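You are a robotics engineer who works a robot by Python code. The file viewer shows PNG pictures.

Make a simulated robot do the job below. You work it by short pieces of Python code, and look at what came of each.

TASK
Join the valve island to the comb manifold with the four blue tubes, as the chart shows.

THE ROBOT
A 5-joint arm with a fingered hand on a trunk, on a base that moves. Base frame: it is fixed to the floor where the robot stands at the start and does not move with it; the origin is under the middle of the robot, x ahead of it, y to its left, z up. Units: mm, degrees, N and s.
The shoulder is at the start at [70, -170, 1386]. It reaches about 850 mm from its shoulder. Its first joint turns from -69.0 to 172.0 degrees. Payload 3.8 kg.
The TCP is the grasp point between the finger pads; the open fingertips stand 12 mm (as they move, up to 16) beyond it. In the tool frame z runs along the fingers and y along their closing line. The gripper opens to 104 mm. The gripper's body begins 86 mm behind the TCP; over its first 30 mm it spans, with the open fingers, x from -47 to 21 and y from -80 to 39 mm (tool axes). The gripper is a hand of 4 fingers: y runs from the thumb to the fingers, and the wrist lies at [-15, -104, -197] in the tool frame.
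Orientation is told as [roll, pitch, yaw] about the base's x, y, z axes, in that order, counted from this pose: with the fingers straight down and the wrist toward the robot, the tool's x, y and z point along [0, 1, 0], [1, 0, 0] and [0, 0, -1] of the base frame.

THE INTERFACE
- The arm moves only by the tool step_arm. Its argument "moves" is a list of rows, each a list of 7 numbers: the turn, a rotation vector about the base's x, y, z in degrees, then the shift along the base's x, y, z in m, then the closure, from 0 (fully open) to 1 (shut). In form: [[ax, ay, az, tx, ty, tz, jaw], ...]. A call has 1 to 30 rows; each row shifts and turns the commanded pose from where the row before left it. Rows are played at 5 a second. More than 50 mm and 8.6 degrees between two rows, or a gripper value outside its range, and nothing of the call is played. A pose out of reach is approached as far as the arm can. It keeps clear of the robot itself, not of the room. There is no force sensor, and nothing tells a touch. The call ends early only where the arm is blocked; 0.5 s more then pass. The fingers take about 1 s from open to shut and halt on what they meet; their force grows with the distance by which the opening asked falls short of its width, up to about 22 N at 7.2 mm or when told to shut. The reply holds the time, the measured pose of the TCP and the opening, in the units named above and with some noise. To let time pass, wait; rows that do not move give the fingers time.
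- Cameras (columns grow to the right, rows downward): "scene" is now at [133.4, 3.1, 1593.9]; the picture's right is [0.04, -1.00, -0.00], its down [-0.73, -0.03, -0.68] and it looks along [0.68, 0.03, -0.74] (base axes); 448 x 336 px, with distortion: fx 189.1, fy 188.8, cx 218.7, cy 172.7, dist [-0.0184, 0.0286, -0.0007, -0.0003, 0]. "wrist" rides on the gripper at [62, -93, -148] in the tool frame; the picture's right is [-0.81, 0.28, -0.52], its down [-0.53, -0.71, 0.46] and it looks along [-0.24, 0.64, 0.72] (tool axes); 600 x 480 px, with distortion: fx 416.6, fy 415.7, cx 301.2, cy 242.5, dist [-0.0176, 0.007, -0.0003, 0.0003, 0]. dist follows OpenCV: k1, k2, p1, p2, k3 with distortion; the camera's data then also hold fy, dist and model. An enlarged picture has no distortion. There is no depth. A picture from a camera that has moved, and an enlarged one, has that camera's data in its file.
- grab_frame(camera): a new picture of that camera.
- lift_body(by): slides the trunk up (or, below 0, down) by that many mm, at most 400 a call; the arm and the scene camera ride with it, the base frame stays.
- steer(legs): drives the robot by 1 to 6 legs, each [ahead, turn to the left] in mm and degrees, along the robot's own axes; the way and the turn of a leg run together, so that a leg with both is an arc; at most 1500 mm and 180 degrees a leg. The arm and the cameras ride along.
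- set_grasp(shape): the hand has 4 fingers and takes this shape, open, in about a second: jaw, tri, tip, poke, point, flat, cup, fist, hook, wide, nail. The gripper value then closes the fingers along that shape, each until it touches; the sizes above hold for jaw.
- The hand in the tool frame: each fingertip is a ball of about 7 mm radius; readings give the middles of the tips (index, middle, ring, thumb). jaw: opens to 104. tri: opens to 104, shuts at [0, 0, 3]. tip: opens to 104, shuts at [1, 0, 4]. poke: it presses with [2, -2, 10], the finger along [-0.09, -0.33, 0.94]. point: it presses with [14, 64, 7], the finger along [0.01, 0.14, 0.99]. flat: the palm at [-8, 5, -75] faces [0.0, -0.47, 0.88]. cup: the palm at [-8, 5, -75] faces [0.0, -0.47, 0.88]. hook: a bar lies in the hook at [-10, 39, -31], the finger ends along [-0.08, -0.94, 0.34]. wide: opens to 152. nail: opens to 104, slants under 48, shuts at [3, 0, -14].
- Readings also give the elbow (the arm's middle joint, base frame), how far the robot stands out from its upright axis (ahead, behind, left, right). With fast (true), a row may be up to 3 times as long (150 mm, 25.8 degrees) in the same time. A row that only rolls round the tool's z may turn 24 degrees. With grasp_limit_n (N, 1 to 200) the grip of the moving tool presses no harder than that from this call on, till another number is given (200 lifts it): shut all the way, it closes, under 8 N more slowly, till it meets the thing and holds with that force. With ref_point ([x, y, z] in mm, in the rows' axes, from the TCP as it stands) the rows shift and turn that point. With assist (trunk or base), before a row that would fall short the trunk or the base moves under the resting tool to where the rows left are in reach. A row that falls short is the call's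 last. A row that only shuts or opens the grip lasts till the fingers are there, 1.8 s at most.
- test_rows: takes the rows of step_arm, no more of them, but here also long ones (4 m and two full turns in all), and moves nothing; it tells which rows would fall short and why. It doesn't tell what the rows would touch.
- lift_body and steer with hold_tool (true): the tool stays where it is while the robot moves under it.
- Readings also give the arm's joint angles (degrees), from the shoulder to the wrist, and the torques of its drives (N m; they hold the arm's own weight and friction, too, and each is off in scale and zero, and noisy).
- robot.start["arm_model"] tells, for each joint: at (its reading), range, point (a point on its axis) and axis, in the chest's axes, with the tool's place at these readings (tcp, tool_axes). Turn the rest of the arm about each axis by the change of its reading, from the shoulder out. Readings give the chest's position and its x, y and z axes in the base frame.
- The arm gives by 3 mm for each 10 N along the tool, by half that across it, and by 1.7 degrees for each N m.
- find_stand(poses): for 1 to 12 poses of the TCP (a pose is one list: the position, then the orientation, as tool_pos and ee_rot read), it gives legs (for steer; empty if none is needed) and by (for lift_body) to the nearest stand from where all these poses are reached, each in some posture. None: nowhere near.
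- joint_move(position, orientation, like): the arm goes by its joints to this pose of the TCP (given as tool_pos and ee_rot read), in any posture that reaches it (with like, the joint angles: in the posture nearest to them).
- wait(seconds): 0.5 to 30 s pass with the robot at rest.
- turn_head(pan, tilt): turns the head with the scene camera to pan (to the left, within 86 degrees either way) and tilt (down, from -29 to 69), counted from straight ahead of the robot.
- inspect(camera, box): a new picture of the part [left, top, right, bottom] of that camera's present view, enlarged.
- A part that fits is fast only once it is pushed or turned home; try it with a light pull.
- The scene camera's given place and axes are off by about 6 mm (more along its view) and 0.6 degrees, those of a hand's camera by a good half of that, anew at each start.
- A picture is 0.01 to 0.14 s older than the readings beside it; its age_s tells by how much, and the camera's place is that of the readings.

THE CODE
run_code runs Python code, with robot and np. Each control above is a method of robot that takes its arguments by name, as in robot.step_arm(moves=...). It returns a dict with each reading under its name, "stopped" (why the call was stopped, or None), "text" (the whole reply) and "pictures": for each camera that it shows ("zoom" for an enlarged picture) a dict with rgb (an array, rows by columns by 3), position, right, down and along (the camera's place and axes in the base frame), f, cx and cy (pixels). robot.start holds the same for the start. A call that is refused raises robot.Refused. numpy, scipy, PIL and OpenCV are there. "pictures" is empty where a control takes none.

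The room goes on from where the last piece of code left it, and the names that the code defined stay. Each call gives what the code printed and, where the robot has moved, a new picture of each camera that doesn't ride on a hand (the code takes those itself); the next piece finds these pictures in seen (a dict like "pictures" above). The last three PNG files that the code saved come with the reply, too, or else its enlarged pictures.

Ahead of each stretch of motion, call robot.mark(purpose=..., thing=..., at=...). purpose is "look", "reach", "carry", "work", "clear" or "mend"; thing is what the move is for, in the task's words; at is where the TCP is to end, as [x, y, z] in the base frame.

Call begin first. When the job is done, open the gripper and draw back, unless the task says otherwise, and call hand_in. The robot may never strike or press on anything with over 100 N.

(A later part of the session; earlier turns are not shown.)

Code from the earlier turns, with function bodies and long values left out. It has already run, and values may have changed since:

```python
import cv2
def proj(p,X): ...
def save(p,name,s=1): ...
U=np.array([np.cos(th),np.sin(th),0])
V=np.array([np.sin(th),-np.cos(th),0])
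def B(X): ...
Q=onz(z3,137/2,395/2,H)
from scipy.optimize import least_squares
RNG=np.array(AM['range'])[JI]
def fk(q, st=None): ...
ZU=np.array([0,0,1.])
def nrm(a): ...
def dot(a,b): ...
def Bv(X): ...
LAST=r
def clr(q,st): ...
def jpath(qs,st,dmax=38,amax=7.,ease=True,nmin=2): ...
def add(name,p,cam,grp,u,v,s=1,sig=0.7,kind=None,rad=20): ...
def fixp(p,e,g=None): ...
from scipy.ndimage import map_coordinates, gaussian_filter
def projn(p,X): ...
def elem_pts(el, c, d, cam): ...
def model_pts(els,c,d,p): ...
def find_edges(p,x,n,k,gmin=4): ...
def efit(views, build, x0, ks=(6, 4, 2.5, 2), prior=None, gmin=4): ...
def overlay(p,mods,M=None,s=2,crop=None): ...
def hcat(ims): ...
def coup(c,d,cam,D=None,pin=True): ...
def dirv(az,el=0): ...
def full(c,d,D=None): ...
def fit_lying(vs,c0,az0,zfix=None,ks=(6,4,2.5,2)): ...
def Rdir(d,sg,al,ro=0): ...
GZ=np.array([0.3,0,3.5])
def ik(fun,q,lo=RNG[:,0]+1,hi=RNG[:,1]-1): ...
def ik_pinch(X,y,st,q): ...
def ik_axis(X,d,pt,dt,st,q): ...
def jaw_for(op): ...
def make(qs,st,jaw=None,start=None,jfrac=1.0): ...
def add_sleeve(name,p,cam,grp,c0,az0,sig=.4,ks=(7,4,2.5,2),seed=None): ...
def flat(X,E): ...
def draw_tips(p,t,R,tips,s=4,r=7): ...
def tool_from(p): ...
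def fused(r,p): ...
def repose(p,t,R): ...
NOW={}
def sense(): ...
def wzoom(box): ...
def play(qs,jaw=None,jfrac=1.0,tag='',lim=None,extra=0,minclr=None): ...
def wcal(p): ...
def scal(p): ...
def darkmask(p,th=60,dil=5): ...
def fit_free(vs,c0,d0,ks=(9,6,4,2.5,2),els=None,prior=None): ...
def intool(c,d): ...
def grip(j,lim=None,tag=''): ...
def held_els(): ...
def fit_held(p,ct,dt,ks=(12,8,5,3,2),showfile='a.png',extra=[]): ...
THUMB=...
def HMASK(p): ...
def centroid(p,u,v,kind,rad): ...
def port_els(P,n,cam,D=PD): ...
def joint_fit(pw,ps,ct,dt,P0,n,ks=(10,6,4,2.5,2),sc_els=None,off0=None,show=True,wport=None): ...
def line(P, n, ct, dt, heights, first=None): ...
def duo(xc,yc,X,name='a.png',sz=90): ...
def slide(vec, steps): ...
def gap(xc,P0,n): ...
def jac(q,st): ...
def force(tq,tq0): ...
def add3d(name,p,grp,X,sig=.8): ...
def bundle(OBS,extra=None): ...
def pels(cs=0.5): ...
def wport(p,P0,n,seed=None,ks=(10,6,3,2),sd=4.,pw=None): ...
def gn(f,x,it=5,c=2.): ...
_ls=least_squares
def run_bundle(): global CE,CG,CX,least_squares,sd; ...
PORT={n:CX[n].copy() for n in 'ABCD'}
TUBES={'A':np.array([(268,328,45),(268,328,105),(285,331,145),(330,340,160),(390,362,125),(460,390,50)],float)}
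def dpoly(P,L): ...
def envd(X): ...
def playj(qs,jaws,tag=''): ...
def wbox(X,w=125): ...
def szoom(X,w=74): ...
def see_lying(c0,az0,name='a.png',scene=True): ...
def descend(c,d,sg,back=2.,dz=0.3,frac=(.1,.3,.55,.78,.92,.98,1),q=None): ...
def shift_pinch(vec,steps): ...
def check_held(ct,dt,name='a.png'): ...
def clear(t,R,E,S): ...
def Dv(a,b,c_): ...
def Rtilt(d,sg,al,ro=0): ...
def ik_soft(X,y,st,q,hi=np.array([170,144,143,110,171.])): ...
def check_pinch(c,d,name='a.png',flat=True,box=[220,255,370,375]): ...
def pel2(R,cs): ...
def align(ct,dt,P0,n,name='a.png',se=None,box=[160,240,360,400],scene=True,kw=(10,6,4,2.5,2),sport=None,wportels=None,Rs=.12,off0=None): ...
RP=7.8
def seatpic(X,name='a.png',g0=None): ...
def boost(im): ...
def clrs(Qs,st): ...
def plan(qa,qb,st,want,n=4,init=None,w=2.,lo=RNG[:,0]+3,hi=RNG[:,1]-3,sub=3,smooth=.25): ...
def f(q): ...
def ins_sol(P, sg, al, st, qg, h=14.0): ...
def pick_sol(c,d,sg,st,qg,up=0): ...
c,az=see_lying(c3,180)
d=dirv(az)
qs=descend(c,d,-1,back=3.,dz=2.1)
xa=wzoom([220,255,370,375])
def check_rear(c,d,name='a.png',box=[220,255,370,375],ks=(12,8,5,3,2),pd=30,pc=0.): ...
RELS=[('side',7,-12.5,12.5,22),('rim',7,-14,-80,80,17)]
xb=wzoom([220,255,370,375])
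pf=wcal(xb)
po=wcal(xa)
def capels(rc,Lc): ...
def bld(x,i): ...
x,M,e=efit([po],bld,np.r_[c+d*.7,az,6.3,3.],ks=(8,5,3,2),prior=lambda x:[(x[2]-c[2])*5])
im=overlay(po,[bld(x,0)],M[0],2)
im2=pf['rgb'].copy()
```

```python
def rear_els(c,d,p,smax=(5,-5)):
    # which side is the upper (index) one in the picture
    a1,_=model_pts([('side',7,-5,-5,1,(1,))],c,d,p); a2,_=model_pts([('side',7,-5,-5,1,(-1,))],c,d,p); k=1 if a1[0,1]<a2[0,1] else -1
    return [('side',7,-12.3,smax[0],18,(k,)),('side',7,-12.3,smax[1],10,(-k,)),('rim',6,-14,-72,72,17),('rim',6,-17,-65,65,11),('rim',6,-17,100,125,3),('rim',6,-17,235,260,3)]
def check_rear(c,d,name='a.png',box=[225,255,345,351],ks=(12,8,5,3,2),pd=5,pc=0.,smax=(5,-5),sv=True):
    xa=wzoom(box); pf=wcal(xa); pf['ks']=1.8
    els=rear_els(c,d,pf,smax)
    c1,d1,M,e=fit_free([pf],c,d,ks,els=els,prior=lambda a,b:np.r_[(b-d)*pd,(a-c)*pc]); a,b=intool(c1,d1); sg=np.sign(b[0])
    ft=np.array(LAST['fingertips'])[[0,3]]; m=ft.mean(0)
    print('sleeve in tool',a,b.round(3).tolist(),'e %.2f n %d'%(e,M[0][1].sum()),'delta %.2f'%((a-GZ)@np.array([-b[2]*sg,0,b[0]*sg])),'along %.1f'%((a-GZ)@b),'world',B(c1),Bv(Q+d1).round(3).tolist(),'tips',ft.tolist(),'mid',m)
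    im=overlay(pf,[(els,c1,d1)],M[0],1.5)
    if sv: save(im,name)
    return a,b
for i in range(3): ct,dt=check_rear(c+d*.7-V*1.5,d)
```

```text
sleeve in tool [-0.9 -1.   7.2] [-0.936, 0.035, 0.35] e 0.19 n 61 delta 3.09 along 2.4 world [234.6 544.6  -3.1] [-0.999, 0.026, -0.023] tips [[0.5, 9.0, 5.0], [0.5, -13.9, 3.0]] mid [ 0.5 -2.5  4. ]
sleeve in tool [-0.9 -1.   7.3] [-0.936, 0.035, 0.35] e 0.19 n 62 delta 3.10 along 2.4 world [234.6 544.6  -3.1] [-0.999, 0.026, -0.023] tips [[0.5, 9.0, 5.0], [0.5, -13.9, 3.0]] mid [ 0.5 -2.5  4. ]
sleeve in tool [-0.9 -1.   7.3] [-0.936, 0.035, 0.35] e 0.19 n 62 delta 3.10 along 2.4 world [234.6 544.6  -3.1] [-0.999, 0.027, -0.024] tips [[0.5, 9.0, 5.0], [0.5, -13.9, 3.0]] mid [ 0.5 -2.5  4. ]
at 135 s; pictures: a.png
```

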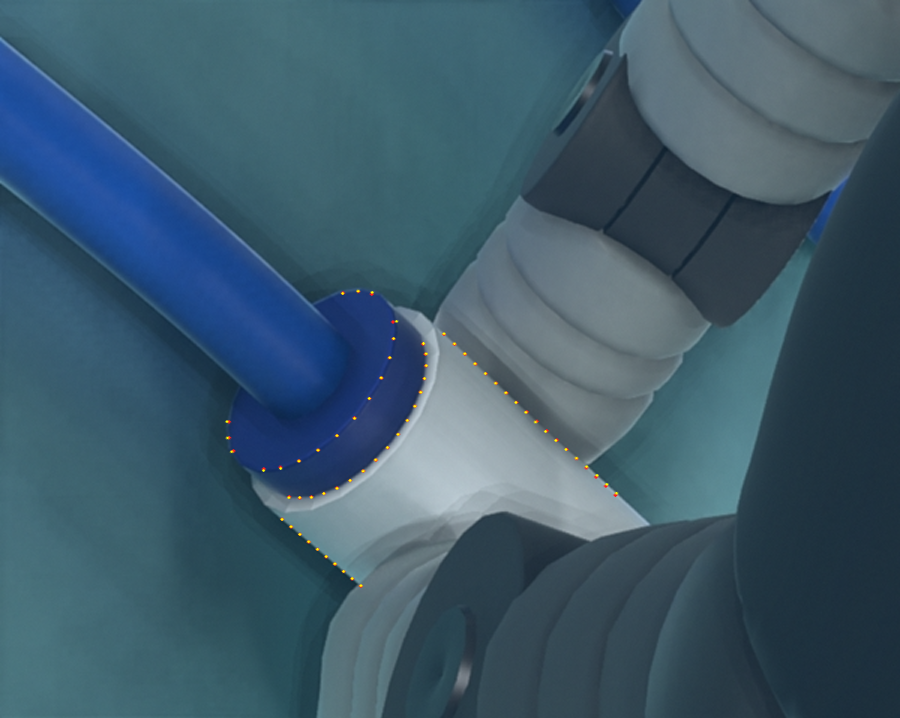

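```python
def plan2(qa,qb,st,want,n,cost,init=None,w=2.,sub=3,smooth=.25,lo=RNG[:,0]+3,hi=RNG[:,1]-3,nfev=40):
    x0=np.array(init) if init is not None else np.linspace(qa,qb,n+2)[1:-1]
    def f(x):
        K=np.vstack([qa,x.reshape(n,5),qb]); Qs=np.vstack([np.linspace(a,b,sub,endpoint=False) for a,b in zip(K[:-1],K[1:])])[1:]
        F=[fk(q,st) for q in K]; T=np.array([f[0] for f in F]); Rr=np.array([f[1] for f in F])
        return np.r_[np.diff(K,axis=0).ravel()*smooth,np.diff(K,2,axis=0).ravel()*smooth,np.maximum(np.array(want)[None]-clrs(Qs,st),0).ravel()*w/np.sqrt(sub),cost(T,Rr)]
    s=_ls(f,np.clip(x0,lo+.01,hi-.01).ravel(),bounds=(np.tile(lo,n),np.tile(hi,n)),max_nfev=nfev)
    return np.vstack([qa,s.x.reshape(n,5),qb])
st=NOW['st']; ct=np.array([-.7,-1.5,6.8]); dt=nrm(np.array([-.94,0.01,.34]))
ql=shift_pinch(ZU*30-V*4,[1])[0]
qi,e=ik_axis(PORT['C']+ZU*22,-ZU,ct+28*dt,dt,st,np.array([-31,52,69,44,123.])); print(qi,e,clr(qi,st).round())
qi2,e=ik_axis(PORT['C']+ZU*45+V*12-U*6,-ZU,ct+28*dt,dt,st,qi); print(qi2,e,clr(qi2,st).round())
def cost(T,Rr): return np.r_[np.diff(T,axis=0).ravel()*.15,np.diff(T,2,axis=0).ravel()*.15]
K=plan2(ql,qi2,st,[50,28,45,40,40,40,22],5,cost)
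qs=jpath(np.vstack([ql,K[1:],qi]),st,dmax=30,amax=7)
for q in qs: t,R,_=fk(q,st); print(q.round(),B(t).round(),'tube exit',Bv(Q-R@dt).round(2).tolist(),clr(q,st).round())
```

```text
[-31.5  54.2  69.7  44.  124.3] 5.663364266439433e-06 [ 83.  42. 142. 168.  50. 531.  19.]
[-33.5  59.   68.6  50.1 126.3] 5.66336431084843e-06 [106.  31. 161. 173.  75. 533.  19.]
[ 25.  44.  37. -89.  82.] [244. 542.  34.] tube exit [1.0, -0.01, -0.02] [ 67.  43. 108.  84. 146. 404.  36.]
[ 21.  44.  43. -88.  86.] [255. 542.  33.] tube exit [1.0, -0.03, 0.06] [ 68.  45. 115.  84. 143. 403.  32.]
[ 16.  44.  50. -86.  91.] [266. 540.  33.] tube exit [0.98, -0.07, 0.17] [ 67.  49. 127.  85. 139. 406.  28.]
[ 11.  45.  56. -84.  97.] [274. 537.  30.] tube exit [0.96, -0.12, 0.27] [ 64.  53. 139.  89. 133. 415.  22.]
[  6.  45.  62. -80. 102.] [281. 533.  29.] tube exit [0.92, -0.17, 0.37] [ 62.  58. 147.  97. 127. 427.  19.]
[  1.  46.  67. -75. 107.] [289. 527.  30.] tube exit [0.86, -0.21, 0.46] [ 61.  61. 148. 108. 124. 439.  19.]
[ -4.  47.  71. -70. 111.] [294. 520.  31.] tube exit [0.8, -0.26, 0.54] [ 61.  65. 152. 122. 121. 455.  18.]
[ -9.  49.  74. -62. 116.] [294. 516.  28.] tube exit [0.73, -0.31, 0.6] [ 56.  65. 163. 138. 120. 475.  19.]
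[-14.  51.  77. -55. 118.] [294. 510.  27.] tube exit [0.67, -0.36, 0.65] [ 54.  64. 174. 155. 119. 495.  22.]
[-18.  52.  78. -47. 121.] [293. 501.  28.] tube exit [0.6, -0.4, 0.69] [ 53.  66. 185. 159. 116. 499.  33.]
[-22.  54.  79. -39. 123.] [290. 490.  28.] tube exit [0.54, -0.43, 0.73] [ 52.  56. 189. 162. 111. 496.  38.]
[-26.  56.  79. -31. 125.] [286. 479.  29.] tube exit [0.48, -0.44, 0.76] [ 50.  47. 193. 164. 107. 495.  42.]
[-29.  58.  79. -22. 126.] [279. 471.  31.] tube exit [0.42, -0.44, 0.79] [ 50.  39. 201. 162. 105. 496.  46.]
[-32.  59.  78. -14. 128.] [272. 462.  33.] tube exit [0.37, -0.44, 0.82] [ 50.  33. 208. 159. 104. 498.  40.]
[-33.  60.  77.  -5. 129.] [263. 449.  37.] tube exit [0.33, -0.41, 0.85] [ 51.  29. 206. 155.  99. 499.  32.]
[-34.  60.  75.   3. 129.] [255. 432.  43.] tube exit [0.28, -0.36, 0.89] [ 53.  28. 198. 150.  91. 500.  24.]
[-35.  60.  73.  12. 130.] [246. 420.  49.] tube exit [0.24, -0.31, 0.92] [ 55.  27. 194. 150.  88. 504.  23.]
[-35.  60.  71.  21. 130.] [235. 408.  58.] tube exit [0.21, -0.25, 0.95] [ 59.  27. 191. 152.  87. 510.  26.]
[-35.  60.  70.  29. 130.] [223. 393.  71.] tube exit [0.16, -0.18, 0.97] [ 67.  27. 186. 154.  83. 515.  27.]
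[-35.  60.  69.  37. 130.] [213. 376.  86.] tube exit [0.12, -0.12, 0.99] [ 79.  28. 178. 157.  78. 520.  26.]
[-35.  60.  69.  43. 129.] [202. 362. 102.] tube exit [0.07, -0.06, 1.0] [ 92.  28. 170. 165.  75. 527.  23.]
[-34.  59.  69.  50. 127.] [192. 348. 118.] tube exit [0.01, -0.0, 1.0] [106.  30. 162. 174.  75. 533.  20.]
[-32.  56.  69.  46. 125.] [195. 338. 103.] tube exit [-0.0, 0.0, 1.0] [ 91.  38. 147. 170.  58. 532.  17.]
[-31.  54.  70.  44. 124.] [197. 335.  95.] tube exit [0.0, 0.0, 1.0] [ 83.  42. 142. 168.  50. 531.  19.]
at 135 s; pictures: none, as the robot has not moved
```

```python
print({k:np.array(v).round().tolist() for k,v in TUBES.items()})
def cost(T,Rr):
    c=T+Rr@ct; d=Rr@dt
    pts=np.stack([c+d*28,c-d*40,c-d*80],1); e=envd(pts)
    h=Bv(T)[:,2]; href=np.interp(np.arange(len(T)),[0,2,len(T)-2,len(T)-1],[h[0],110,135,h[-1]])
    return np.r_[np.diff(T,axis=0).ravel()*.12,np.diff(T,2,axis=0).ravel()*.12,np.maximum(45-e[1:-1,:,6],0).ravel()*.7,(h-href)*.5]
K=plan2(ql,qi2,st,[50,28,45,40,40,40,22],5,cost)
qs=jpath(np.vstack([ql,K[1:],qi]),st,dmax=30,amax=7)
for q in qs: t,R,_=fk(q,st); print(q.round(),B(t).round(),'tube exit',Bv(Q-R@dt).round(2).tolist(),clr(q,st).round())
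```

```text
{'A': [[268.0, 328.0, 45.0], [268.0, 328.0, 105.0], [285.0, 331.0, 145.0], [330.0, 340.0, 160.0], [390.0, 362.0, 125.0], [460.0, 390.0, 50.0]], 'B': [[232.0, 328.0, 45.0], [232.0, 328.0, 100.0], [240.0, 345.0, 132.0], [270.0, 395.0, 135.0], [300.0, 445.0, 80.0], [325.0, 455.0, 15.0], [380.0, 410.0, -6.0], [450.0, 405.0, -6.0]]}
[ 25.  44.  37. -89.  80.] [247. 542.  37.] tube exit [1.0, -0.03, -0.02] [ 70.  43. 108.  85. 148. 401.  37.]
[ 23.  45.  42. -87.  81.] [266. 543.  43.] tube exit [1.0, -0.08, 0.05] [ 77.  44. 115.  87. 150. 396.  37.]
[ 20.  45.  48. -85.  83.] [286. 543.  52.] tube exit [0.98, -0.15, 0.13] [ 86.  46. 125.  93. 153. 392.  41.]
[ 16.  46.  53. -82.  85.] [305. 542.  61.] tube exit [0.95, -0.23, 0.21] [ 95.  46. 136. 100. 156. 392.  42.]
[ 13.  47.  58. -78.  87.] [320. 542.  69.] tube exit [0.91, -0.31, 0.29] [103.  47. 148. 108. 159. 397.  45.]
[  9.  49.  63. -73.  89.] [334. 541.  77.] tube exit [0.85, -0.39, 0.35] [109.  46. 155. 117. 163. 405.  49.]
[  6.  50.  66. -68.  91.] [347. 537.  86.] tube exit [0.79, -0.47, 0.41] [117.  49. 158. 127. 165. 413.  53.]
[  2.  52.  69. -63.  92.] [359. 531.  95.] tube exit [0.71, -0.54, 0.46] [124.  53. 161. 129. 167. 423.  58.]
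[ -1.  54.  71. -56.  94.] [369. 525. 102.] tube exit [0.62, -0.6, 0.5] [129.  56. 166. 126. 169. 429.  61.]
[ -5.  56.  72. -48.  96.] [374. 525. 105.] tube exit [0.53, -0.66, 0.53] [130.  52. 172. 129. 172. 424.  64.]
[ -8.  58.  72. -40.  98.] [378. 522. 108.] tube exit [0.43, -0.71, 0.56] [132.  50. 179. 131. 175. 420.  66.]
[-12.  60.  72. -32. 100.] [381. 515. 112.] tube exit [0.34, -0.74, 0.58] [134.  52. 184. 130. 174. 414.  66.]
[-14.  61.  71. -24. 101.] [381. 503. 115.] tube exit [0.24, -0.76, 0.61] [137.  52. 188. 128. 171. 409.  64.]
[-17.  63.  71. -16. 102.] [379. 489. 118.] tube exit [0.14, -0.76, 0.64] [140.  47. 191. 125. 166. 404.  60.]
[-19.  64.  70.  -7. 103.] [374. 477. 121.] tube exit [0.05, -0.74, 0.67] [142.  42. 198. 125. 162. 403.  56.]
[-21.  65.  68.   1. 104.] [366. 469. 124.] tube exit [-0.03, -0.72, 0.7] [145.  38. 208. 127. 161. 406.  54.]
[-22.  66.  67.  10. 105.] [355. 460. 127.] tube exit [-0.1, -0.68, 0.73] [148.  35. 219. 125. 160. 412.  51.]
[-25.  67.  65.  18. 106.] [338. 447. 130.] tube exit [-0.16, -0.63, 0.76] [150.  31. 228. 122. 155. 421.  45.]
[-27.  68.  66.  26. 107.] [315. 429. 129.] tube exit [-0.21, -0.56, 0.8] [147.  27. 232. 121. 146. 436.  37.]
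[-30.  69.  66.  32. 108.] [290. 415. 127.] tube exit [-0.23, -0.5, 0.83] [143.  23. 229. 125. 138. 454.  32.]
[-33.  69.  67.  37. 110.] [264. 402. 126.] tube exit [-0.23, -0.44, 0.87] [139.  20. 218. 132. 128. 473.  18.]
[-35.  69.  68.  43. 111.] [239. 389. 128.] tube exit [-0.22, -0.37, 0.9] [137.  18. 206. 142. 119. 492.  15.]
[-36.  69.  68.  47. 115.] [224. 376. 134.] tube exit [-0.18, -0.28, 0.94] [138.  19. 196. 150. 114. 503.  15.]
[-35.  66.  68.  48. 119.] [213. 368. 131.] tube exit [-0.11, -0.19, 0.98] [130.  21. 187. 156. 105. 513.  16.]
[-34.  63.  68.  49. 123.] [203. 359. 127.] tube exit [-0.05, -0.1, 0.99] [120.  25. 176. 163.  93. 522.  17.]
[-34.  59.  69.  50. 126.] [192. 347. 119.] tube exit [-0.0, -0.0, 1.0] [107.  30. 162. 173.  76. 533.  19.]
[-32.  55.  69.  46. 125.] [194. 337. 103.] tube exit [0.0, 0.01, 1.0] [ 90.  38. 147. 171.  57. 533.  18.]
[-31.  54.  70.  44. 124.] [197. 335.  95.] tube exit [0.0, 0.0, 1.0] [ 83.  42. 142. 168.  50. 531.  19.]
at 135 s; pictures: none, as the robot has not moved
```

```python
def cost(T,Rr):
    c=T+Rr@ct; d=Rr@dt
    pts=np.stack([c+d*28,c-d*40,c-d*80],1); e=envd(pts); Tb=Bv(T); ex=Bv(Q-d)
    return np.r_[np.diff(T,axis=0).ravel()*.12,np.diff(T,2,axis=0).ravel()*.12,np.maximum(35-e[1:-1,:,6],0).ravel()*.7,np.maximum(28-e[1:-1,0,0],0)*3,np.maximum(Tb[:,0]-260,0)*.25,np.minimum(ex[:,1]+.2,0)*25]
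K=plan2(ql,qi2,st,[50,24,45,40,40,40,20],6,cost,nfev=60)
qs=jpath(np.vstack([ql,K[1:],qi]),st,dmax=28,amax=7)
for q in qs: t,R,_=fk(q,st); c_=t+R@ct; d_=R@dt; print(q.round(),B(t).round(),'tube exit',Bv(Q-R@dt).round(2).tolist(),clr(q,st).round(),envd(np.array([c_+d_*28,c_-d_*40,c_-d_*80]))[:,6].round())
```

```text
[ 24.  44.  37. -89.  82.] [242. 543.  33.] tube exit [1.0, -0.01, -0.02] [ 67.  42. 109.  85. 147. 405.  37.] [133.  92.  82.]
[ 20.  44.  44. -89.  87.] [249. 545.  33.] tube exit [1.0, -0.03, 0.06] [ 67.  42. 119.  86. 145. 408.  35.] [130.  91.  84.]
[ 14.  45.  52. -88.  93.] [255. 548.  33.] tube exit [0.98, -0.06, 0.16] [ 67.  42. 136.  90. 141. 416.  31.] [129.  92.  87.]
[  7.  46.  60. -86. 100.] [256. 550.  33.] tube exit [0.96, -0.09, 0.27] [ 66.  42. 149. 100. 135. 431.  27.] [130.  92.  87.]
[  1.  47.  66. -83. 107.] [260. 550.  35.] tube exit [0.92, -0.14, 0.37] [ 67.  43. 155. 113. 132. 446.  32.] [128.  90.  86.]
[ -5.  49.  72. -79. 113.] [265. 548.  39.] tube exit [0.87, -0.19, 0.46] [ 69.  45. 158. 128. 131. 461.  28.] [123.  86.  83.]
[-11.  51.  76. -73. 120.] [266. 547.  40.] tube exit [0.8, -0.24, 0.55] [ 70.  42. 165. 147. 131. 482.  28.] [121.  84.  80.]
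[-17.  53.  79. -66. 126.] [268. 546.  42.] tube exit [0.73, -0.27, 0.63] [ 70.  40. 176. 167. 135. 502.  39.] [118.  82.  77.]
[-22.  56.  82. -58. 132.] [271. 540.  45.] tube exit [0.66, -0.29, 0.69] [ 70.  40. 187. 185. 141. 519.  52.] [110.  74.  70.]
[-26.  58.  82. -50. 137.] [274. 531.  45.] tube exit [0.6, -0.3, 0.74] [ 68.  41. 200. 190. 147. 534.  63.] [100.  65.  62.]
[-30.  60.  82. -41. 141.] [276. 525.  46.] tube exit [0.55, -0.29, 0.78] [ 66.  34. 216. 190. 147. 530.  64.] [92. 59. 58.]
[-33.  62.  80. -32. 144.] [277. 520.  47.] tube exit [0.51, -0.28, 0.81] [ 65.  28. 229. 191. 148. 526.  65.] [86. 54. 55.]
[-35.  63.  78. -23. 147.] [276. 510.  48.] tube exit [0.48, -0.25, 0.84] [ 62.  24. 237. 191. 145. 522.  64.] [78. 46. 49.]
[-36.  64.  77. -14. 148.] [273. 497.  47.] tube exit [0.46, -0.21, 0.86] [ 58.  23. 244. 190. 138. 519.  63.] [70. 35. 40.]
[-36.  63.  74.  -5. 149.] [267. 491.  46.] tube exit [0.44, -0.17, 0.88] [ 52.  22. 244. 194. 137. 520.  69.] [70. 32. 37.]
[-37.  63.  71.   3. 150.] [259. 485.  47.] tube exit [0.43, -0.12, 0.9] [ 49.  22. 244. 194. 137. 524.  76.] [73. 32. 36.]
[-37.  63.  69.  12. 150.] [250. 469.  52.] tube exit [0.41, -0.08, 0.91] [ 49.  22. 237. 187. 130. 524.  66.] [73. 31. 32.]
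[-37.  62.  68.  21. 148.] [240. 441.  63.] tube exit [0.37, -0.05, 0.93] [ 54.  22. 222. 173. 116. 520.  47.] [78. 29. 23.]
[-37.  62.  68.  30. 143.] [226. 415.  75.] tube exit [0.3, -0.05, 0.95] [ 64.  22. 208. 165. 103. 521.  37.] [79. 36. 20.]
[-36.  61.  68.  36. 139.] [215. 398.  84.] tube exit [0.24, -0.06, 0.97] [ 72.  23. 197. 164.  92. 524.  35.] [65. 34. 31.]
[-36.  61.  68.  41. 135.] [205. 381.  95.] tube exit [0.18, -0.05, 0.98] [ 82.  26. 185. 165.  85. 527.  32.] [53. 34. 45.]
[-35.  60.  68.  46. 131.] [197. 364. 107.] tube exit [0.1, -0.03, 1.0] [ 95.  27. 174. 169.  80. 531.  27.] [45. 39. 60.]
[-34.  59.  69.  50. 126.] [192. 347. 118.] tube exit [0.0, -0.0, 1.0] [106.  31. 161. 173.  75. 533.  19.] [39. 50. 76.]
[-32.  56.  69.  46. 125.] [195. 337. 103.] tube exit [-0.01, 0.0, 1.0] [ 91.  38. 147. 170.  57. 532.  17.] [33. 43. 63.]
[-31.  54.  70.  44. 124.] [197. 335.  95.] tube exit [0.0, 0.0, 1.0] [ 83.  42. 142. 168.  50. 531.  19.] [31. 39. 57.]
at 135 s; pictures: none, as the robot has not moved
```

```python
robot.mark(purpose='carry',thing='blue tube (third) to comb port C',at=[float(x) for x in PORT['C']+ZU*20])
r=play(shift_pinch(ZU*30-V*4,[.08,.25,.55,.85,1]))
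print(LAST['fingertips'][::3])
ct1,dt1=check_rear(NOW['t']+NOW['R']@ct,NOW['R']@dt)
```

```text
rows 5 clear [ 39.6  38.7  99.6  81.8 135.3 404.8  27.3]
 t=136.2 stop None tcpB [240.3 541.8  33. ] open 6.8 q [ 26.6  43.7  33.8 -89.6  79.5] st [-323.1  109.4   27.3 1390.1] fk-err [-1.3  0.5  0.6] 0.15
   off target (B) [ 1.8 -0.3 -0.4]
[[0.7, 10.4, 5.2], [0.5, -13.9, 3.0]]
sleeve in tool [-0.6 -1.2  7.3] [-0.945, 0.013, 0.328] e 0.14 n 62 delta 3.30 along 2.1 world [236.4 540.1  26.6] [-0.998, 0.006, 0.066] tips [[0.7, 10.4, 5.2], [0.5, -13.9, 3.0]] mid [ 0.6 -1.8  4.1]
at 136 s; pictures: scene, a.png
```

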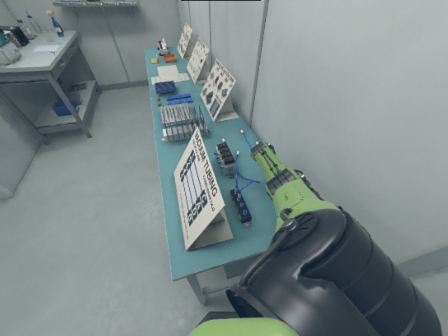

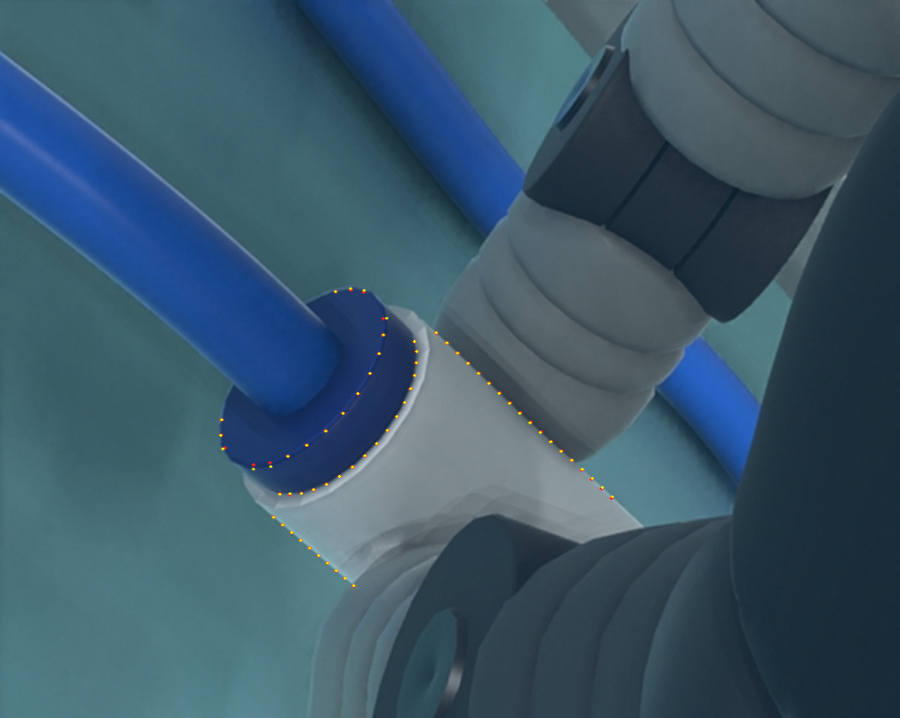

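```python
ct,dt=ct1,dt1; st=NOW['st']
qi,e=ik_axis(PORT['C']+ZU*16,-ZU,ct+28*dt,dt,st,qi)
qs=jpath(np.vstack([NOW['q'],K[1:],qi]),st,dmax=26,amax=6.5)
r=play(qs,minclr=np.array([30,18,30,30,20,30,8]))
print(LAST['fingertips'][::3])
ct1,dt1=check_rear(NOW['t']+NOW['R']@ct,NOW['R']@dt)
save(hcat([NOW['w']['rgb'],cv2.resize(szoom(PORT['C']+ZU*20)['rgb'],None,fx=1.5,fy=1.5,interpolation=cv2.INTER_CUBIC)]),'b.png')
```

```text
rows 27 clear [ 48.2  22.  108.   84.3  46.6 403.9  16.8]
 t=142.1 stop None tcpB [196.2 336.   88.2] open 7.2 q [-30.7  52.5  68.5  44.2 124. ] st [-323.   110.8   27.3 1392.5] fk-err [ 0.7 -0.7  2.1] 0.16
   off target (B) [-0.1  1.3 -0.3]
[[0.8, 8.8, 4.9], [1.1, -13.9, 3.3]]
sleeve in tool [-0.3 -0.8  7.9] [-0.94, -0.064, 0.336] e 0.17 n 61 delta 3.89 along 2.1 world [196.5 329.1  86. ] [-0.075, -0.019, -0.997] tips [[0.8, 8.8, 4.9], [1.1, -13.9, 3.3]] mid [ 1.  -2.5  4.1]
at 142 s; pictures: scene, a.png, b.png
```

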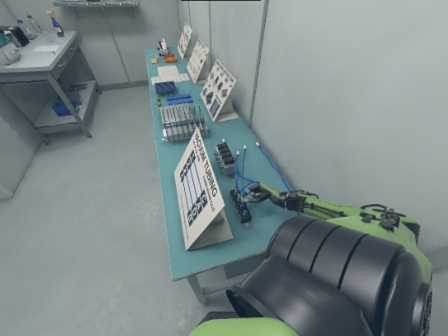

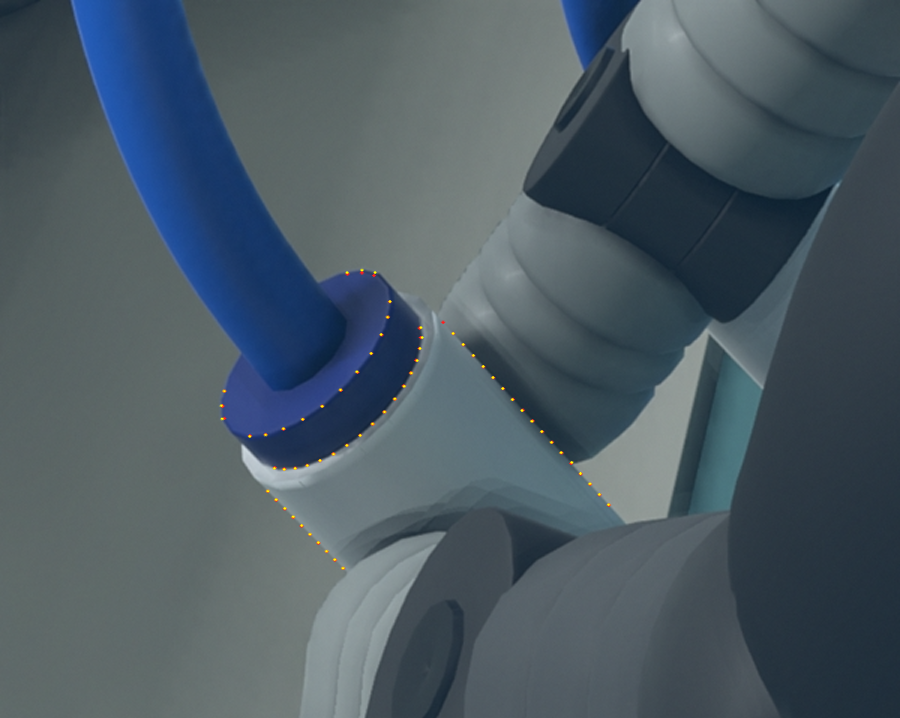

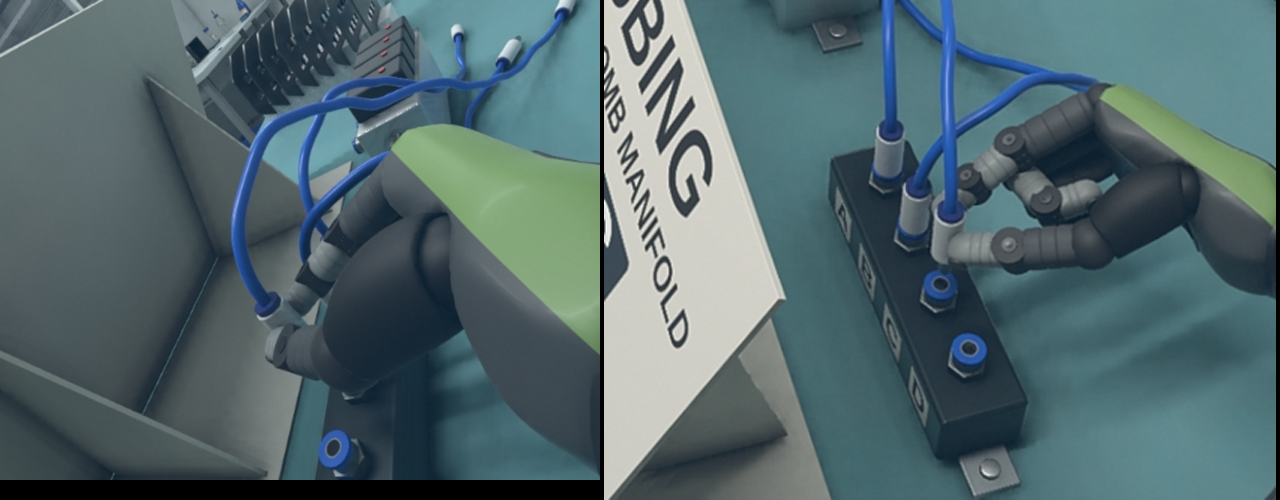

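```python
def align2(ct,dt,P0,n,nb=None,name='a.png',se=None,of0=None,pinvis=True,wnb=1.,stack=3):
    c0=NOW['t']+NOW['R']@ct; d0=NOW['R']@dt
    pw=wcal(wzoom([225,255,345,351])); pw['ks']=1.8; els=rear_els(c0,d0,pw)
    c1,d1,M,e=fit_free([pw],c0,d0,(8,5,3,2),els=els,prior=lambda a,b:(b-d0)*5)
    zs=[szoom((P0+c1)/2) for _ in range(stack)]; ps=scal(zs[0]); ps['rgb']=np.mean([z['rgb'] for z in zs],0).astype(np.uint8); R_,D_=ps['right'],ps['down']; cs=nrm(ps['position']-P0)@n
    sp=pel2(RP,cs)+[('rim',3.5,0,0,340,18)]
    o,M3,e3=efit([ps],lambda x,i:(sp,P0+R_*x[0]+D_*x[1],n),[0,0] if of0 is None else of0,ks=(4,3,2,1.5),prior=lambda x:x*.05)
    a1,_=model_pts([('side',7,0,0,1,(1,))],c1,d1,ps); a2,_=model_pts([('side',7,0,0,1,(-1,))],c1,d1,ps); k=1 if a1[0,0]<a2[0,0] else -1
    se=se or [('side',7,-12.5,12.5,14,(k,)),('side',7,-12.5,-5,5,(-k,)),('rim',6,-14,-65,65,9),('rim',7,14,0,70*k,5)]+([('side',3,21,27,5),('rim',3,28,-60,60,5)] if pinvis else [])
    oc,M4,e4=efit([ps],lambda x,i:(se,c1+R_*x[0]+D_*x[1],d1),o,ks=(5,3,2),gmin=2,prior=lambda x:(x-o)*.1)
    print('scene offs: port',o.round(2).tolist(),'sleeve',oc.round(2).tolist(),'e %.2f %.2f %.2f'%(e,e3,e4))
    views=[pw,dict(ps,wt=1.5,ks=.7),dict(ps,wt=1.5,ks=.7)]
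    if nb is not None:
        pn=wcal(wzoom(wbox(P0+nb,100))); pn['ks']=2; pn['wt']=wnb; ne=pel2(RP,nrm(pn['position']-P0-nb)@n)+[('rim',3.5,0,0,340,18)]
        dep=(P0+nb-pn['position'])@pn['along']
        Pn,M2,e2=efit([pn],lambda x,i:(ne,x,n),P0+nb,ks=(12,8,5,3,2),prior=lambda x:[((x-pn['position'])@pn['along']-dep)*3]); print('neighbour off',Bv(Q+Pn-P0-nb).round(2).tolist(),'e %.2f'%e2); views.append(pn)
    else: Pn=None
    a=nrm(np.cross(d1,[.3,.5,.8])); b=np.cross(d1,a)
    un=lambda x:(x[:3],nrm(d1+a*x[3]/50+b*x[4]/50),x[5:8],R_*x[8]+D_*x[9],x[10])
    def bld(x,i):
        c,d,P,of,s=un(x)
        if i==0: return [(el[0],el[1]*s)+el[2:] for el in els],c,d
        if i==3: return [(el[0],el[1]*s)+el[2:] for el in ne],P+nb,n
        return [(se,c+of,d),(sp,P+of,n)][i-1]
    Ps=P0 if Pn is None else Pn-nb; o2=o+np.array([(P0-Ps)@R_,(P0-Ps)@D_])
    x,MM,ee=efit(views,bld,np.r_[c1,0,0,Ps,o2,1],ks=(3,2.5,2),gmin=2,prior=lambda x:np.r_[(x[5:8]-P0)*1.,(x[8:10]-o)*.3,(x[10]-1)*150,x[3:5]*.2])
    c1,d1,P,of,s=un(x); a,b=intool(c1,d1); sg=np.sign(b[0]); tip=c1+28*d1
    print('=> tip-port',Bv(Q+tip-P).round(2).tolist(),'axis',Bv(Q+d1).round(3).tolist(),'port',B(P),'held',a,b.round(3).tolist(),'delta %.1f'%((a-GZ)@np.array([-b[2]*sg,0,b[0]*sg])),'scale %.3f e %.2f'%(s,ee),'of',x[8:10])
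    u,v=proj(ps,(P+c1)/2+of); im=overlay(ps,[bld(x,1),bld(x,2)],None,8); raw=cv2.resize(ps['rgb'],None,fx=8,fy=8,interpolation=cv2.INTER_CUBIC)
    cr=lambda im:im[max(int(v*8-360),0):int(v*8+360),max(int(u*8-220),0):int(u*8+220)]
    ims=[cr(im),cr(raw),np.concatenate([overlay(pw,[bld(x,0)],None,.75)]+([overlay(pn,[bld(x,3)],None,.75)] if nb is not None else []),0)]
    save(hcat(ims),name); return dict(ct=a,dt=b,Pj=P,tip=tip)
for i in range(2): A_=align2(ct1,dt1,PORT['C'],ZU,nb=PORT['D']-PORT['C'])
```

```text
scene offs: port [0.51, 0.39] sleeve [-0.34, 1.43] e 0.19 0.40 0.19
neighbour off [-0.46, 3.66, 2.93] e 0.60
=> tip-port [-1.97, -2.65, 13.38] axis [-0.087, -0.008, -0.996] port [195.8 331.7  44.7] held [-0.5 -1.   7.7] [-0.943, -0.075, 0.325] delta 3.7 scale 1.000 e 0.43 of [-2.8  2.2]
scene offs: port [0.51, 0.39] sleeve [-0.34, 1.43] e 0.18 0.39 0.19
neighbour off [-0.48, 3.69, 2.97] e 0.55
=> tip-port [-1.94, -2.73, 13.33] axis [-0.085, -0.011, -0.996] port [195.7 331.8  44.9] held [-0.4 -1.1  7.5] [-0.942, -0.073, 0.327] delta 3.5 scale 1.000 e 0.44 of [-3.   2.3]
at 142 s; pictures: a.png
```

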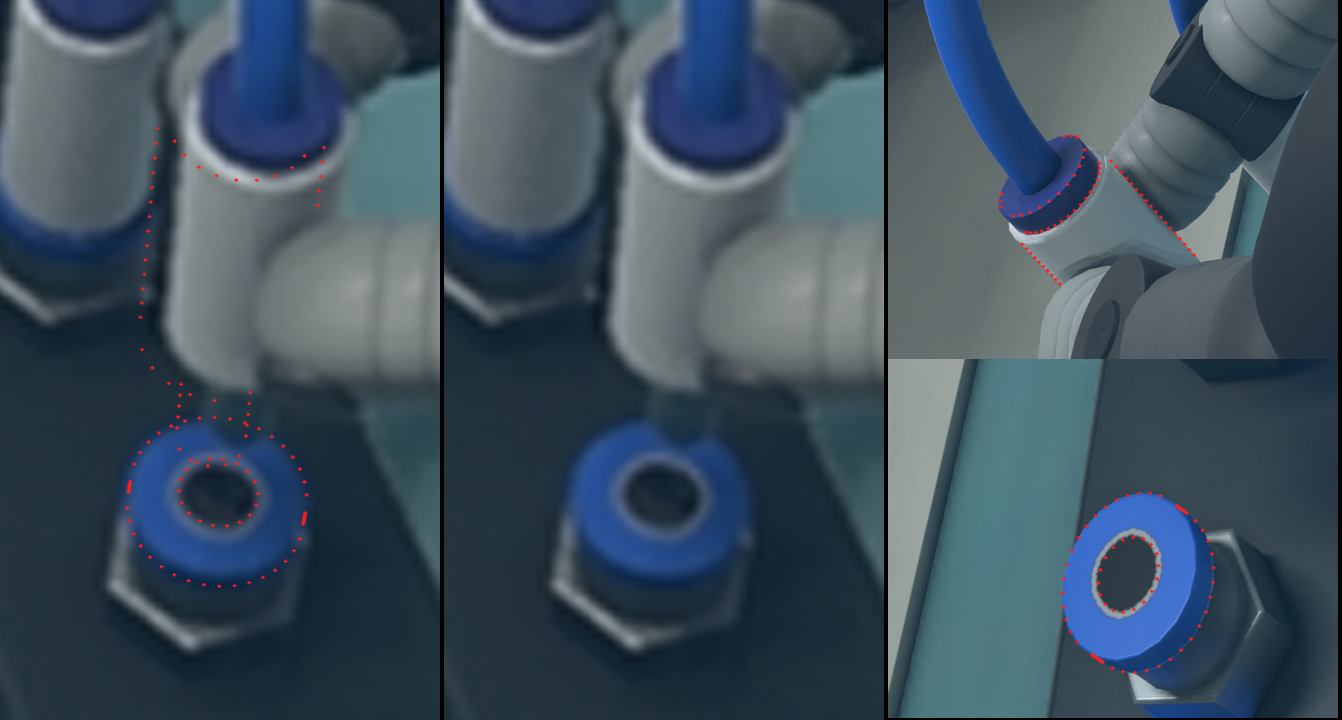

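```python
def efit2(views,build,x0,ks=(6,4,2.5,2),prior=None,gmin=4):
    x=np.array(x0,float)
    for k in ks:
        M=[]
        for i,p in enumerate(views):
            a,n=model_pts(*build(x,i),p); M.append(find_edges(p,a,n,k*p.get('ks',1),gmin))
        fs=max(.5,k/4)
        def f(x,raw=False):
            r=[]
            for i,p in enumerate(views):
                a,n=model_pts(*build(x,i),p); e=dot(M[i][0]-a,n)[M[i][1]]; s=fs*p.get('ks',1)
                r.append(e if raw else np.sign(e)*s*np.sqrt(np.log1p((e/s)**2))*p.get('wt',1))
            if raw: return r
            if prior: r.append(prior(x))
            return np.concatenate(r)
        x=least_squares(f,x).x
    return x,M,[round(float(np.median(np.abs(e))),2) if len(e) else None for e in f(x,True)]
def collar(R,cs,hole=True):
    if cs>.25: return [('rim',R,0,100,260,17),('rim',R,-3,-75,75,17)]+([('rim',4.1*R/7.8,0,0,340,18)] if hole else [])
    return pel2(R,cs)
def align2(ct,dt,P0,n,nb=None,name='a.png',se=None,of0=None,pinvis=True,stack=3,sp_fn=None):
    c0=NOW['t']+NOW['R']@ct; d0=NOW['R']@dt
    pw=wcal(wzoom([225,255,345,351])); pw['ks']=1.8; els=rear_els(c0,d0,pw)
    c1,d1,M,e=fit_free([pw],c0,d0,(8,5,3,2),els=els,prior=lambda a,b:(b-d0)*5)
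    zs=[szoom((P0+c1)/2) for _ in range(stack)]; ps=scal(zs[0]); ps['rgb']=np.mean([z['rgb'] for z in zs],0).astype(np.uint8); R_,D_=ps['right'],ps['down']; cs=nrm(ps['position']-P0)@n
    sp=sp_fn or (lambda R:collar(R,cs,False))
    o,M3,e3=efit2([ps],lambda x,i:(sp(x[2]),P0+R_*x[0]+D_*x[1],n),[0,0,RP] if of0 is None else list(of0)+[RP],ks=(4,3,2,1.5),prior=lambda x:np.r_[x[:2]*.05,(x[2]-RP)*3]); Rs_=o[2]; o=o[:2]
    a1,_=model_pts([('side',7,0,0,1,(1,))],c1,d1,ps); a2,_=model_pts([('side',7,0,0,1,(-1,))],c1,d1,ps); k=1 if a1[0,0]<a2[0,0] else -1
    se=se or [('side',7,-12.5,12.5,14,(k,)),('side',7,-12.5,-5,5,(-k,)),('rim',6,-14,-65,65,9),('rim',7,14,0,70*k,5)]+([('rim',3,28,-60,60,7)] if pinvis else [])
    oc,M4,e4=efit2([ps],lambda x,i:(se,c1+R_*x[0]+D_*x[1],d1),o,ks=(5,3,2),gmin=2,prior=lambda x:(x-o)*.1)
    print('scene offs: port',o.round(2).tolist(),'R %.2f'%Rs_,'sleeve',oc.round(2).tolist(),'e',round(e,2),e3,e4)
    views=[dict(pw,wt=.5),dict(ps,wt=1.,ks=.7),dict(ps,wt=1.,ks=.7)]; Pn=P0; Rn=RP
    if nb is not None:
        pn=wcal(wzoom(wbox(P0+nb,100))); pn['ks']=2; pn['wt']=.15; csn=nrm(pn['position']-P0-nb)@n; ry=nrm(P0+nb-pn['position'])
        y_,M2,e2=efit2([pn],lambda x,i:(collar(x[3],csn,False),x[:3],n),np.r_[P0+nb,RP],ks=(12,8,5,3,2),prior=lambda x:[((x[:3]-P0-nb)@ry)*30]); Pn=y_[:3]-nb; Rn=y_[3]; print('neighbour off',Bv(Q+Pn-P0).round(2).tolist(),'R %.2f'%Rn,e2); views.append(pn)
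    a=nrm(np.cross(d1,[.3,.5,.8])); b=np.cross(d1,a)
    un=lambda x:(x[:3],nrm(d1+a*x[3]/50+b*x[4]/50),x[5:8],R_*x[8]+D_*x[9],x[10])
    def bld(x,i):
        c,d,P,of,s=un(x)
        if i==0: return [(el[0],el[1]*s)+el[2:] for el in els],c,d
        if i==3: return collar(x[11],csn,False),P+nb,n
        return [(se,c+of,d),(sp(Rs_),P+of,n)][i-1]
    o2=o+np.array([(P0-Pn)@R_,(P0-Pn)@D_])
    x,MM,ee=efit2(views,bld,np.r_[c1,0,0,Pn,o2,1,Rn],ks=(3,2.5,2),gmin=2,prior=lambda x:np.r_[(x[5:8]-P0)*.6,(x[8:10]-o)*.1,(x[10]-1)*100,x[3:5]*.2,(x[11]-Rn)*.5])
    c1,d1,P,of,s=un(x); a,b=intool(c1,d1); sg=np.sign(b[0]); tip=c1+28*d1
    print('=> tip-port',Bv(Q+tip-P).round(2).tolist(),'axis',Bv(Q+d1).round(3).tolist(),'port',B(P),'held',a,b.round(3).tolist(),'delta %.1f'%((a-GZ)@np.array([-b[2]*sg,0,b[0]*sg])),'scale %.3f'%s,ee,'of',x[8:10])
    u,v=proj(ps,(P+c1)/2+of); im=overlay(ps,[bld(x,1),bld(x,2)],None,8); raw=cv2.resize(ps['rgb'],None,fx=8,fy=8,interpolation=cv2.INTER_CUBIC)
    cr=lambda im:im[max(int(v*8-360),0):int(v*8+360),max(int(u*8-220),0):int(u*8+220)]
    ims=[cr(im),cr(raw),np.concatenate([overlay(pw,[bld(x,0)],None,.75)]+([overlay(pn,[bld(x,3)],None,.75)] if nb is not None else []),0)]
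    save(hcat(ims),name); return dict(ct=a,dt=b,Pj=P,tip=tip)
for i in range(2): A_=align2(ct1,dt1,PORT['C'],ZU,nb=PORT['D']-PORT['C'])
```

```text
scene offs: port [0.53, -0.07] R 7.42 sleeve [-0.34, 1.39] e 0.18 [0.28] [0.21]
neighbour off [1.25, 0.43, 0.21] R 6.78 [1.37]
=> tip-port [-2.45, -0.82, 14.92] axis [-0.076, -0.017, -0.997] port [197.  329.1  42.9] held [-0.5 -0.6  8.2] [-0.94, -0.064, 0.334] delta 4.2 scale 1.002 [0.17, 0.2, 0.28, 1.22] of [0.  1.3]
scene offs: port [0.52, -0.06] R 7.42 sleeve [-0.35, 1.39] e 0.19 [0.28] [0.21]
neighbour off [1.2, 0.4, 0.21] R 6.78 [1.37]
=> tip-port [-2.48, -0.83, 14.93] axis [-0.076, -0.017, -0.997] port [197.1 329.1  42.9] held [-0.5 -0.6  8.2] [-0.94, -0.065, 0.334] delta 4.2 scale 1.002 [0.19, 0.19, 0.28, 1.34] of [0.1 1.3]
at 142 s; pictures: a.png
```

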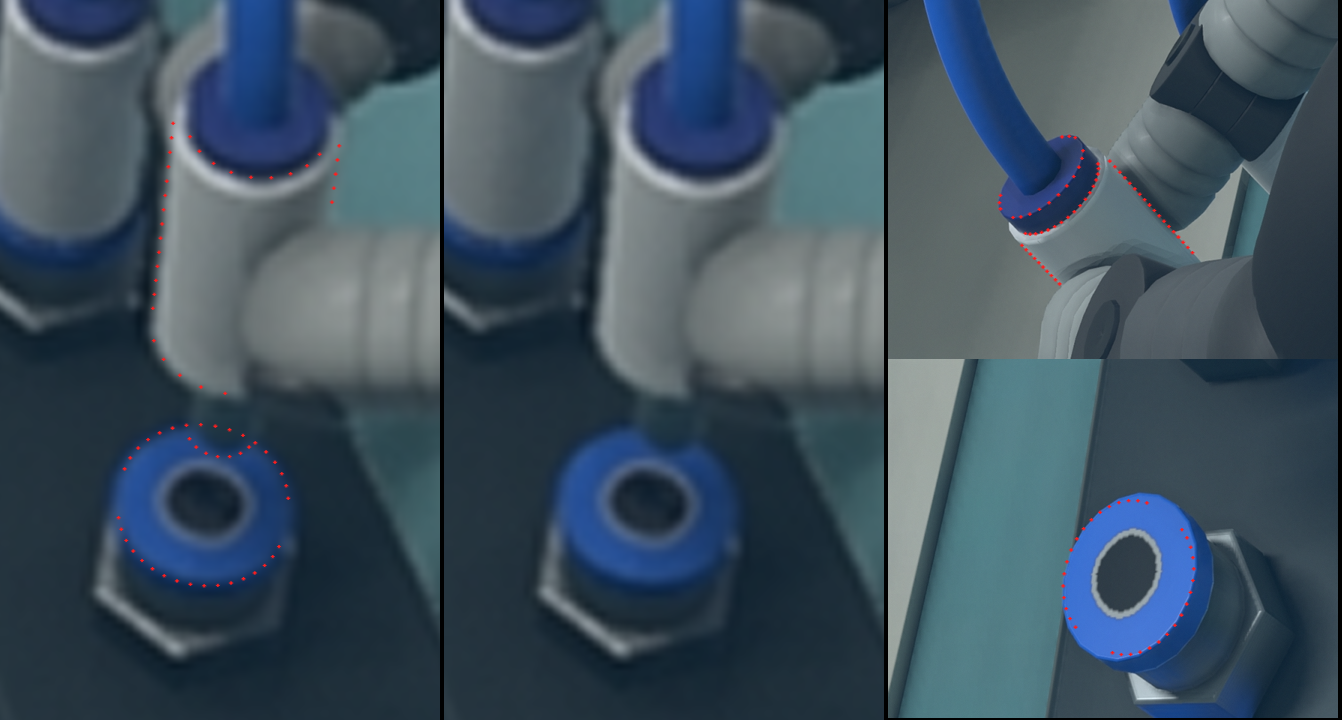

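```python
from scipy.optimize import minimize
def ring(p,P0,n,rng=3.,R=3.75,arc=None,sig=None):
    # bright ring round the hole; returns its centre at the distance of P0
    ry=nrm(P0-p['position']); a=nrm(np.cross(ry,[.3,.5,.8])); b=np.cross(ry,a); e1=nrm(-ry+n*(ry@n)); e2=np.cross(n,e1)
    pxmm=p['f']/((P0-p['position'])@p['along']); t=np.radians(np.linspace(0,350,36) if arc is None else np.linspace(arc[0],arc[1],25))[:,None]; C_=e1*np.cos(t)+e2*np.sin(t)
    def score(x,g,dr):
        P=P0+a*x[0]+b*x[1]; s=0
        for r_,w in ((R,1),(R-dr,-.5),(R+dr,-.5)):
            xy=projn(p,P+C_*r_); s=s+w*map_coordinates(g,[xy[:,1],xy[:,0]],order=1,mode='nearest')
        return -np.mean(np.minimum(s,np.percentile(s,70)))
    im=p['rgb'][...,0].astype(float); g1=gaussian_filter(im,max(.5*pxmm,.6)); g2=gaussian_filter(im,max(.2*pxmm,.5))
    gr=[(i,j) for i in np.arange(-rng,rng+.1,.4) for j in np.arange(-rng,rng+.1,.4)]; x=min(gr,key=lambda x:score(x,g1,1.6))
    s=minimize(score,x,args=(g2,1.3),method='Nelder-Mead',options=dict(xatol=.01,initial_simplex=np.array(x)+np.array([[0,0],[.3,0],[0,.3]])))
    return P0+a*s.x[0]+b*s.x[1],-s.fun
def perp(ry): a=nrm(np.cross(ry,[.3,.5,.8])); return np.array([a,np.cross(ry,a)])
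def align2(ct,dt,P0,n,nb=None,name='a.png',se=None,pinvis=True,stack=3,arc=None,Ps=None,scale_sd=.01):
    c0=NOW['t']+NOW['R']@ct; d0=NOW['R']@dt
    pw=wcal(wzoom([225,255,345,351])); pw['ks']=1.8; els=rear_els(c0,d0,pw)
    c1,d1,M,e=fit_free([pw],c0,d0,(8,5,3,2),els=els,prior=lambda a,b:(b-d0)*5)
    zs=[szoom((P0+c1)/2) for _ in range(stack)]; ps=scal(zs[0]); ps['rgb']=np.mean([z['rgb'] for z in zs],0).astype(np.uint8); R_,D_=ps['right'],ps['down']
    if Ps is None: Ps,sc=ring(ps,P0,n,arc=arc)
    elif isinstance(Ps,str): Ps,sc=ring(ps,P0+nb,n); Ps=Ps-nb
    rs=nrm(P0-ps['position']); As=perp(rs)
    a1,_=model_pts([('side',7,0,0,1,(1,))],c1,d1,ps); a2,_=model_pts([('side',7,0,0,1,(-1,))],c1,d1,ps); k=1 if a1[0,0]<a2[0,0] else -1
    se=se or [('side',7,-12.5,12.5,14,(k,)),('side',7,-12.5,-5,5,(-k,)),('rim',6,-14,-65,65,9),('rim',7,13.7,0,70*k,5)]+([('rim',3,27.7,-60,60,7)] if pinvis else [])
    oc,M4,e4=efit2([ps],lambda x,i:(se,c1+x@As,d1),As@(Ps-P0),ks=(5,3,2),gmin=2,prior=lambda x:(x-As@(Ps-P0))*.1)
    print('scene offs: port',Bv(Q+Ps-P0).round(2).tolist(),'sleeve',Bv(Q+oc@As).round(2).tolist(),'e',round(e,2),e4)
    Pn=None
    if nb is not None:
        pn=wcal(wzoom(wbox(P0+nb,100))); Pn,sn=ring(pn,P0+nb,n); Pn=Pn-nb; An=perp(nrm(P0+nb-pn['position'])); print('neighbour off',Bv(Q+Pn-P0).round(2).tolist(),'score %.1f'%sn)
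    a=nrm(np.cross(d1,[.3,.5,.8])); b=np.cross(d1,a)
    un=lambda x:(x[:3],nrm(d1+a*x[3]/50+b*x[4]/50),x[5:8],x[8:10]@As,x[10])
    def bld(x,i):
        c,d,P,of,s=un(x)
        return ([(el[0],el[1]*s)+el[2:] for el in els],c,d) if i==0 else (se,c+of,d)
    def pri(x):
        c,d,P,of,s=un(x)
        return np.r_[(P-P0)*.3,x[8:10]*.05,(s-1)*.3/scale_sd,x[3:5]*.1,As@(P+of-Ps)*2,An@(P-Pn)*1. if Pn is not None else []]
    x,MM,ee=efit2([dict(pw,wt=.4),dict(ps,wt=.7,ks=.7)],bld,np.r_[c1,0,0,P0,oc,1],ks=(3,2.5,2),gmin=2,prior=pri)
    c1,d1,P,of,s=un(x); a,b=intool(c1,d1); sg=np.sign(b[0]); tip=c1+28*d1
    print('=> tip-port',Bv(Q+tip-P).round(2).tolist(),'axis',Bv(Q+d1).round(3).tolist(),'port',B(P),'held',a,b.round(3).tolist(),'delta %.1f'%((a-GZ)@np.array([-b[2]*sg,0,b[0]*sg])),'scale %.3f'%s,ee,'of',x[8:10],'resid',pri(x)[8:])
    hole=[('rim',3.75,0,0,340,18)]
    u,v=proj(ps,(P+c1)/2+of); im=overlay(ps,[bld(x,1),(hole,P+of,n)],None,8); raw=cv2.resize(ps['rgb'],None,fx=8,fy=8,interpolation=cv2.INTER_CUBIC)
    cr=lambda im:im[max(int(v*8-360),0):int(v*8+360),max(int(u*8-220),0):int(u*8+220)]
    ims=[cr(im),cr(raw),np.concatenate([overlay(pw,[bld(x,0)],None,.75)]+([overlay(pn,[(hole,P+nb,n)],None,.75)] if nb is not None else []),0)]
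    save(hcat(ims),name); return dict(ct=a,dt=b,Pj=P,tip=tip,Ps=Ps)
for i in range(2): A_=align2(ct1,dt1,PORT['C'],ZU,nb=PORT['D']-PORT['C'])
```

```text
scene offs: port [-0.56, 0.33, -0.21] sleeve [-0.98, -0.68, -0.77] e 0.19 [0.23]
neighbour off [1.1, 0.95, -0.26] score 68.2
=> tip-port [-2.48, -0.96, 15.86] axis [-0.076, -0.018, -0.997] port [196.9 329.5  42.2] held [-0.4 -0.8  7.9] [-0.94, -0.064, 0.335] delta 3.9 scale 1.001 [0.22, 0.2] of [-0.9  1.1] resid [-0.  -0.  -0.1  0.1]
scene offs: port [-0.59, 0.35, -0.22] sleeve [-0.98, -0.69, -0.77] e 0.19 [0.24]
neighbour off [1.06, 0.95, -0.27] score 70.3
=> tip-port [-2.44, -0.98, 15.87] axis [-0.075, -0.019, -0.997] port [196.9 329.5  42.2] held [-0.4 -0.8  7.9] [-0.94, -0.064, 0.336] delta 3.9 scale 1.001 [0.21, 0.2] of [-0.9  1.1] resid [-0.  -0.  -0.1  0.1]
at 142 s; pictures: a.png
```

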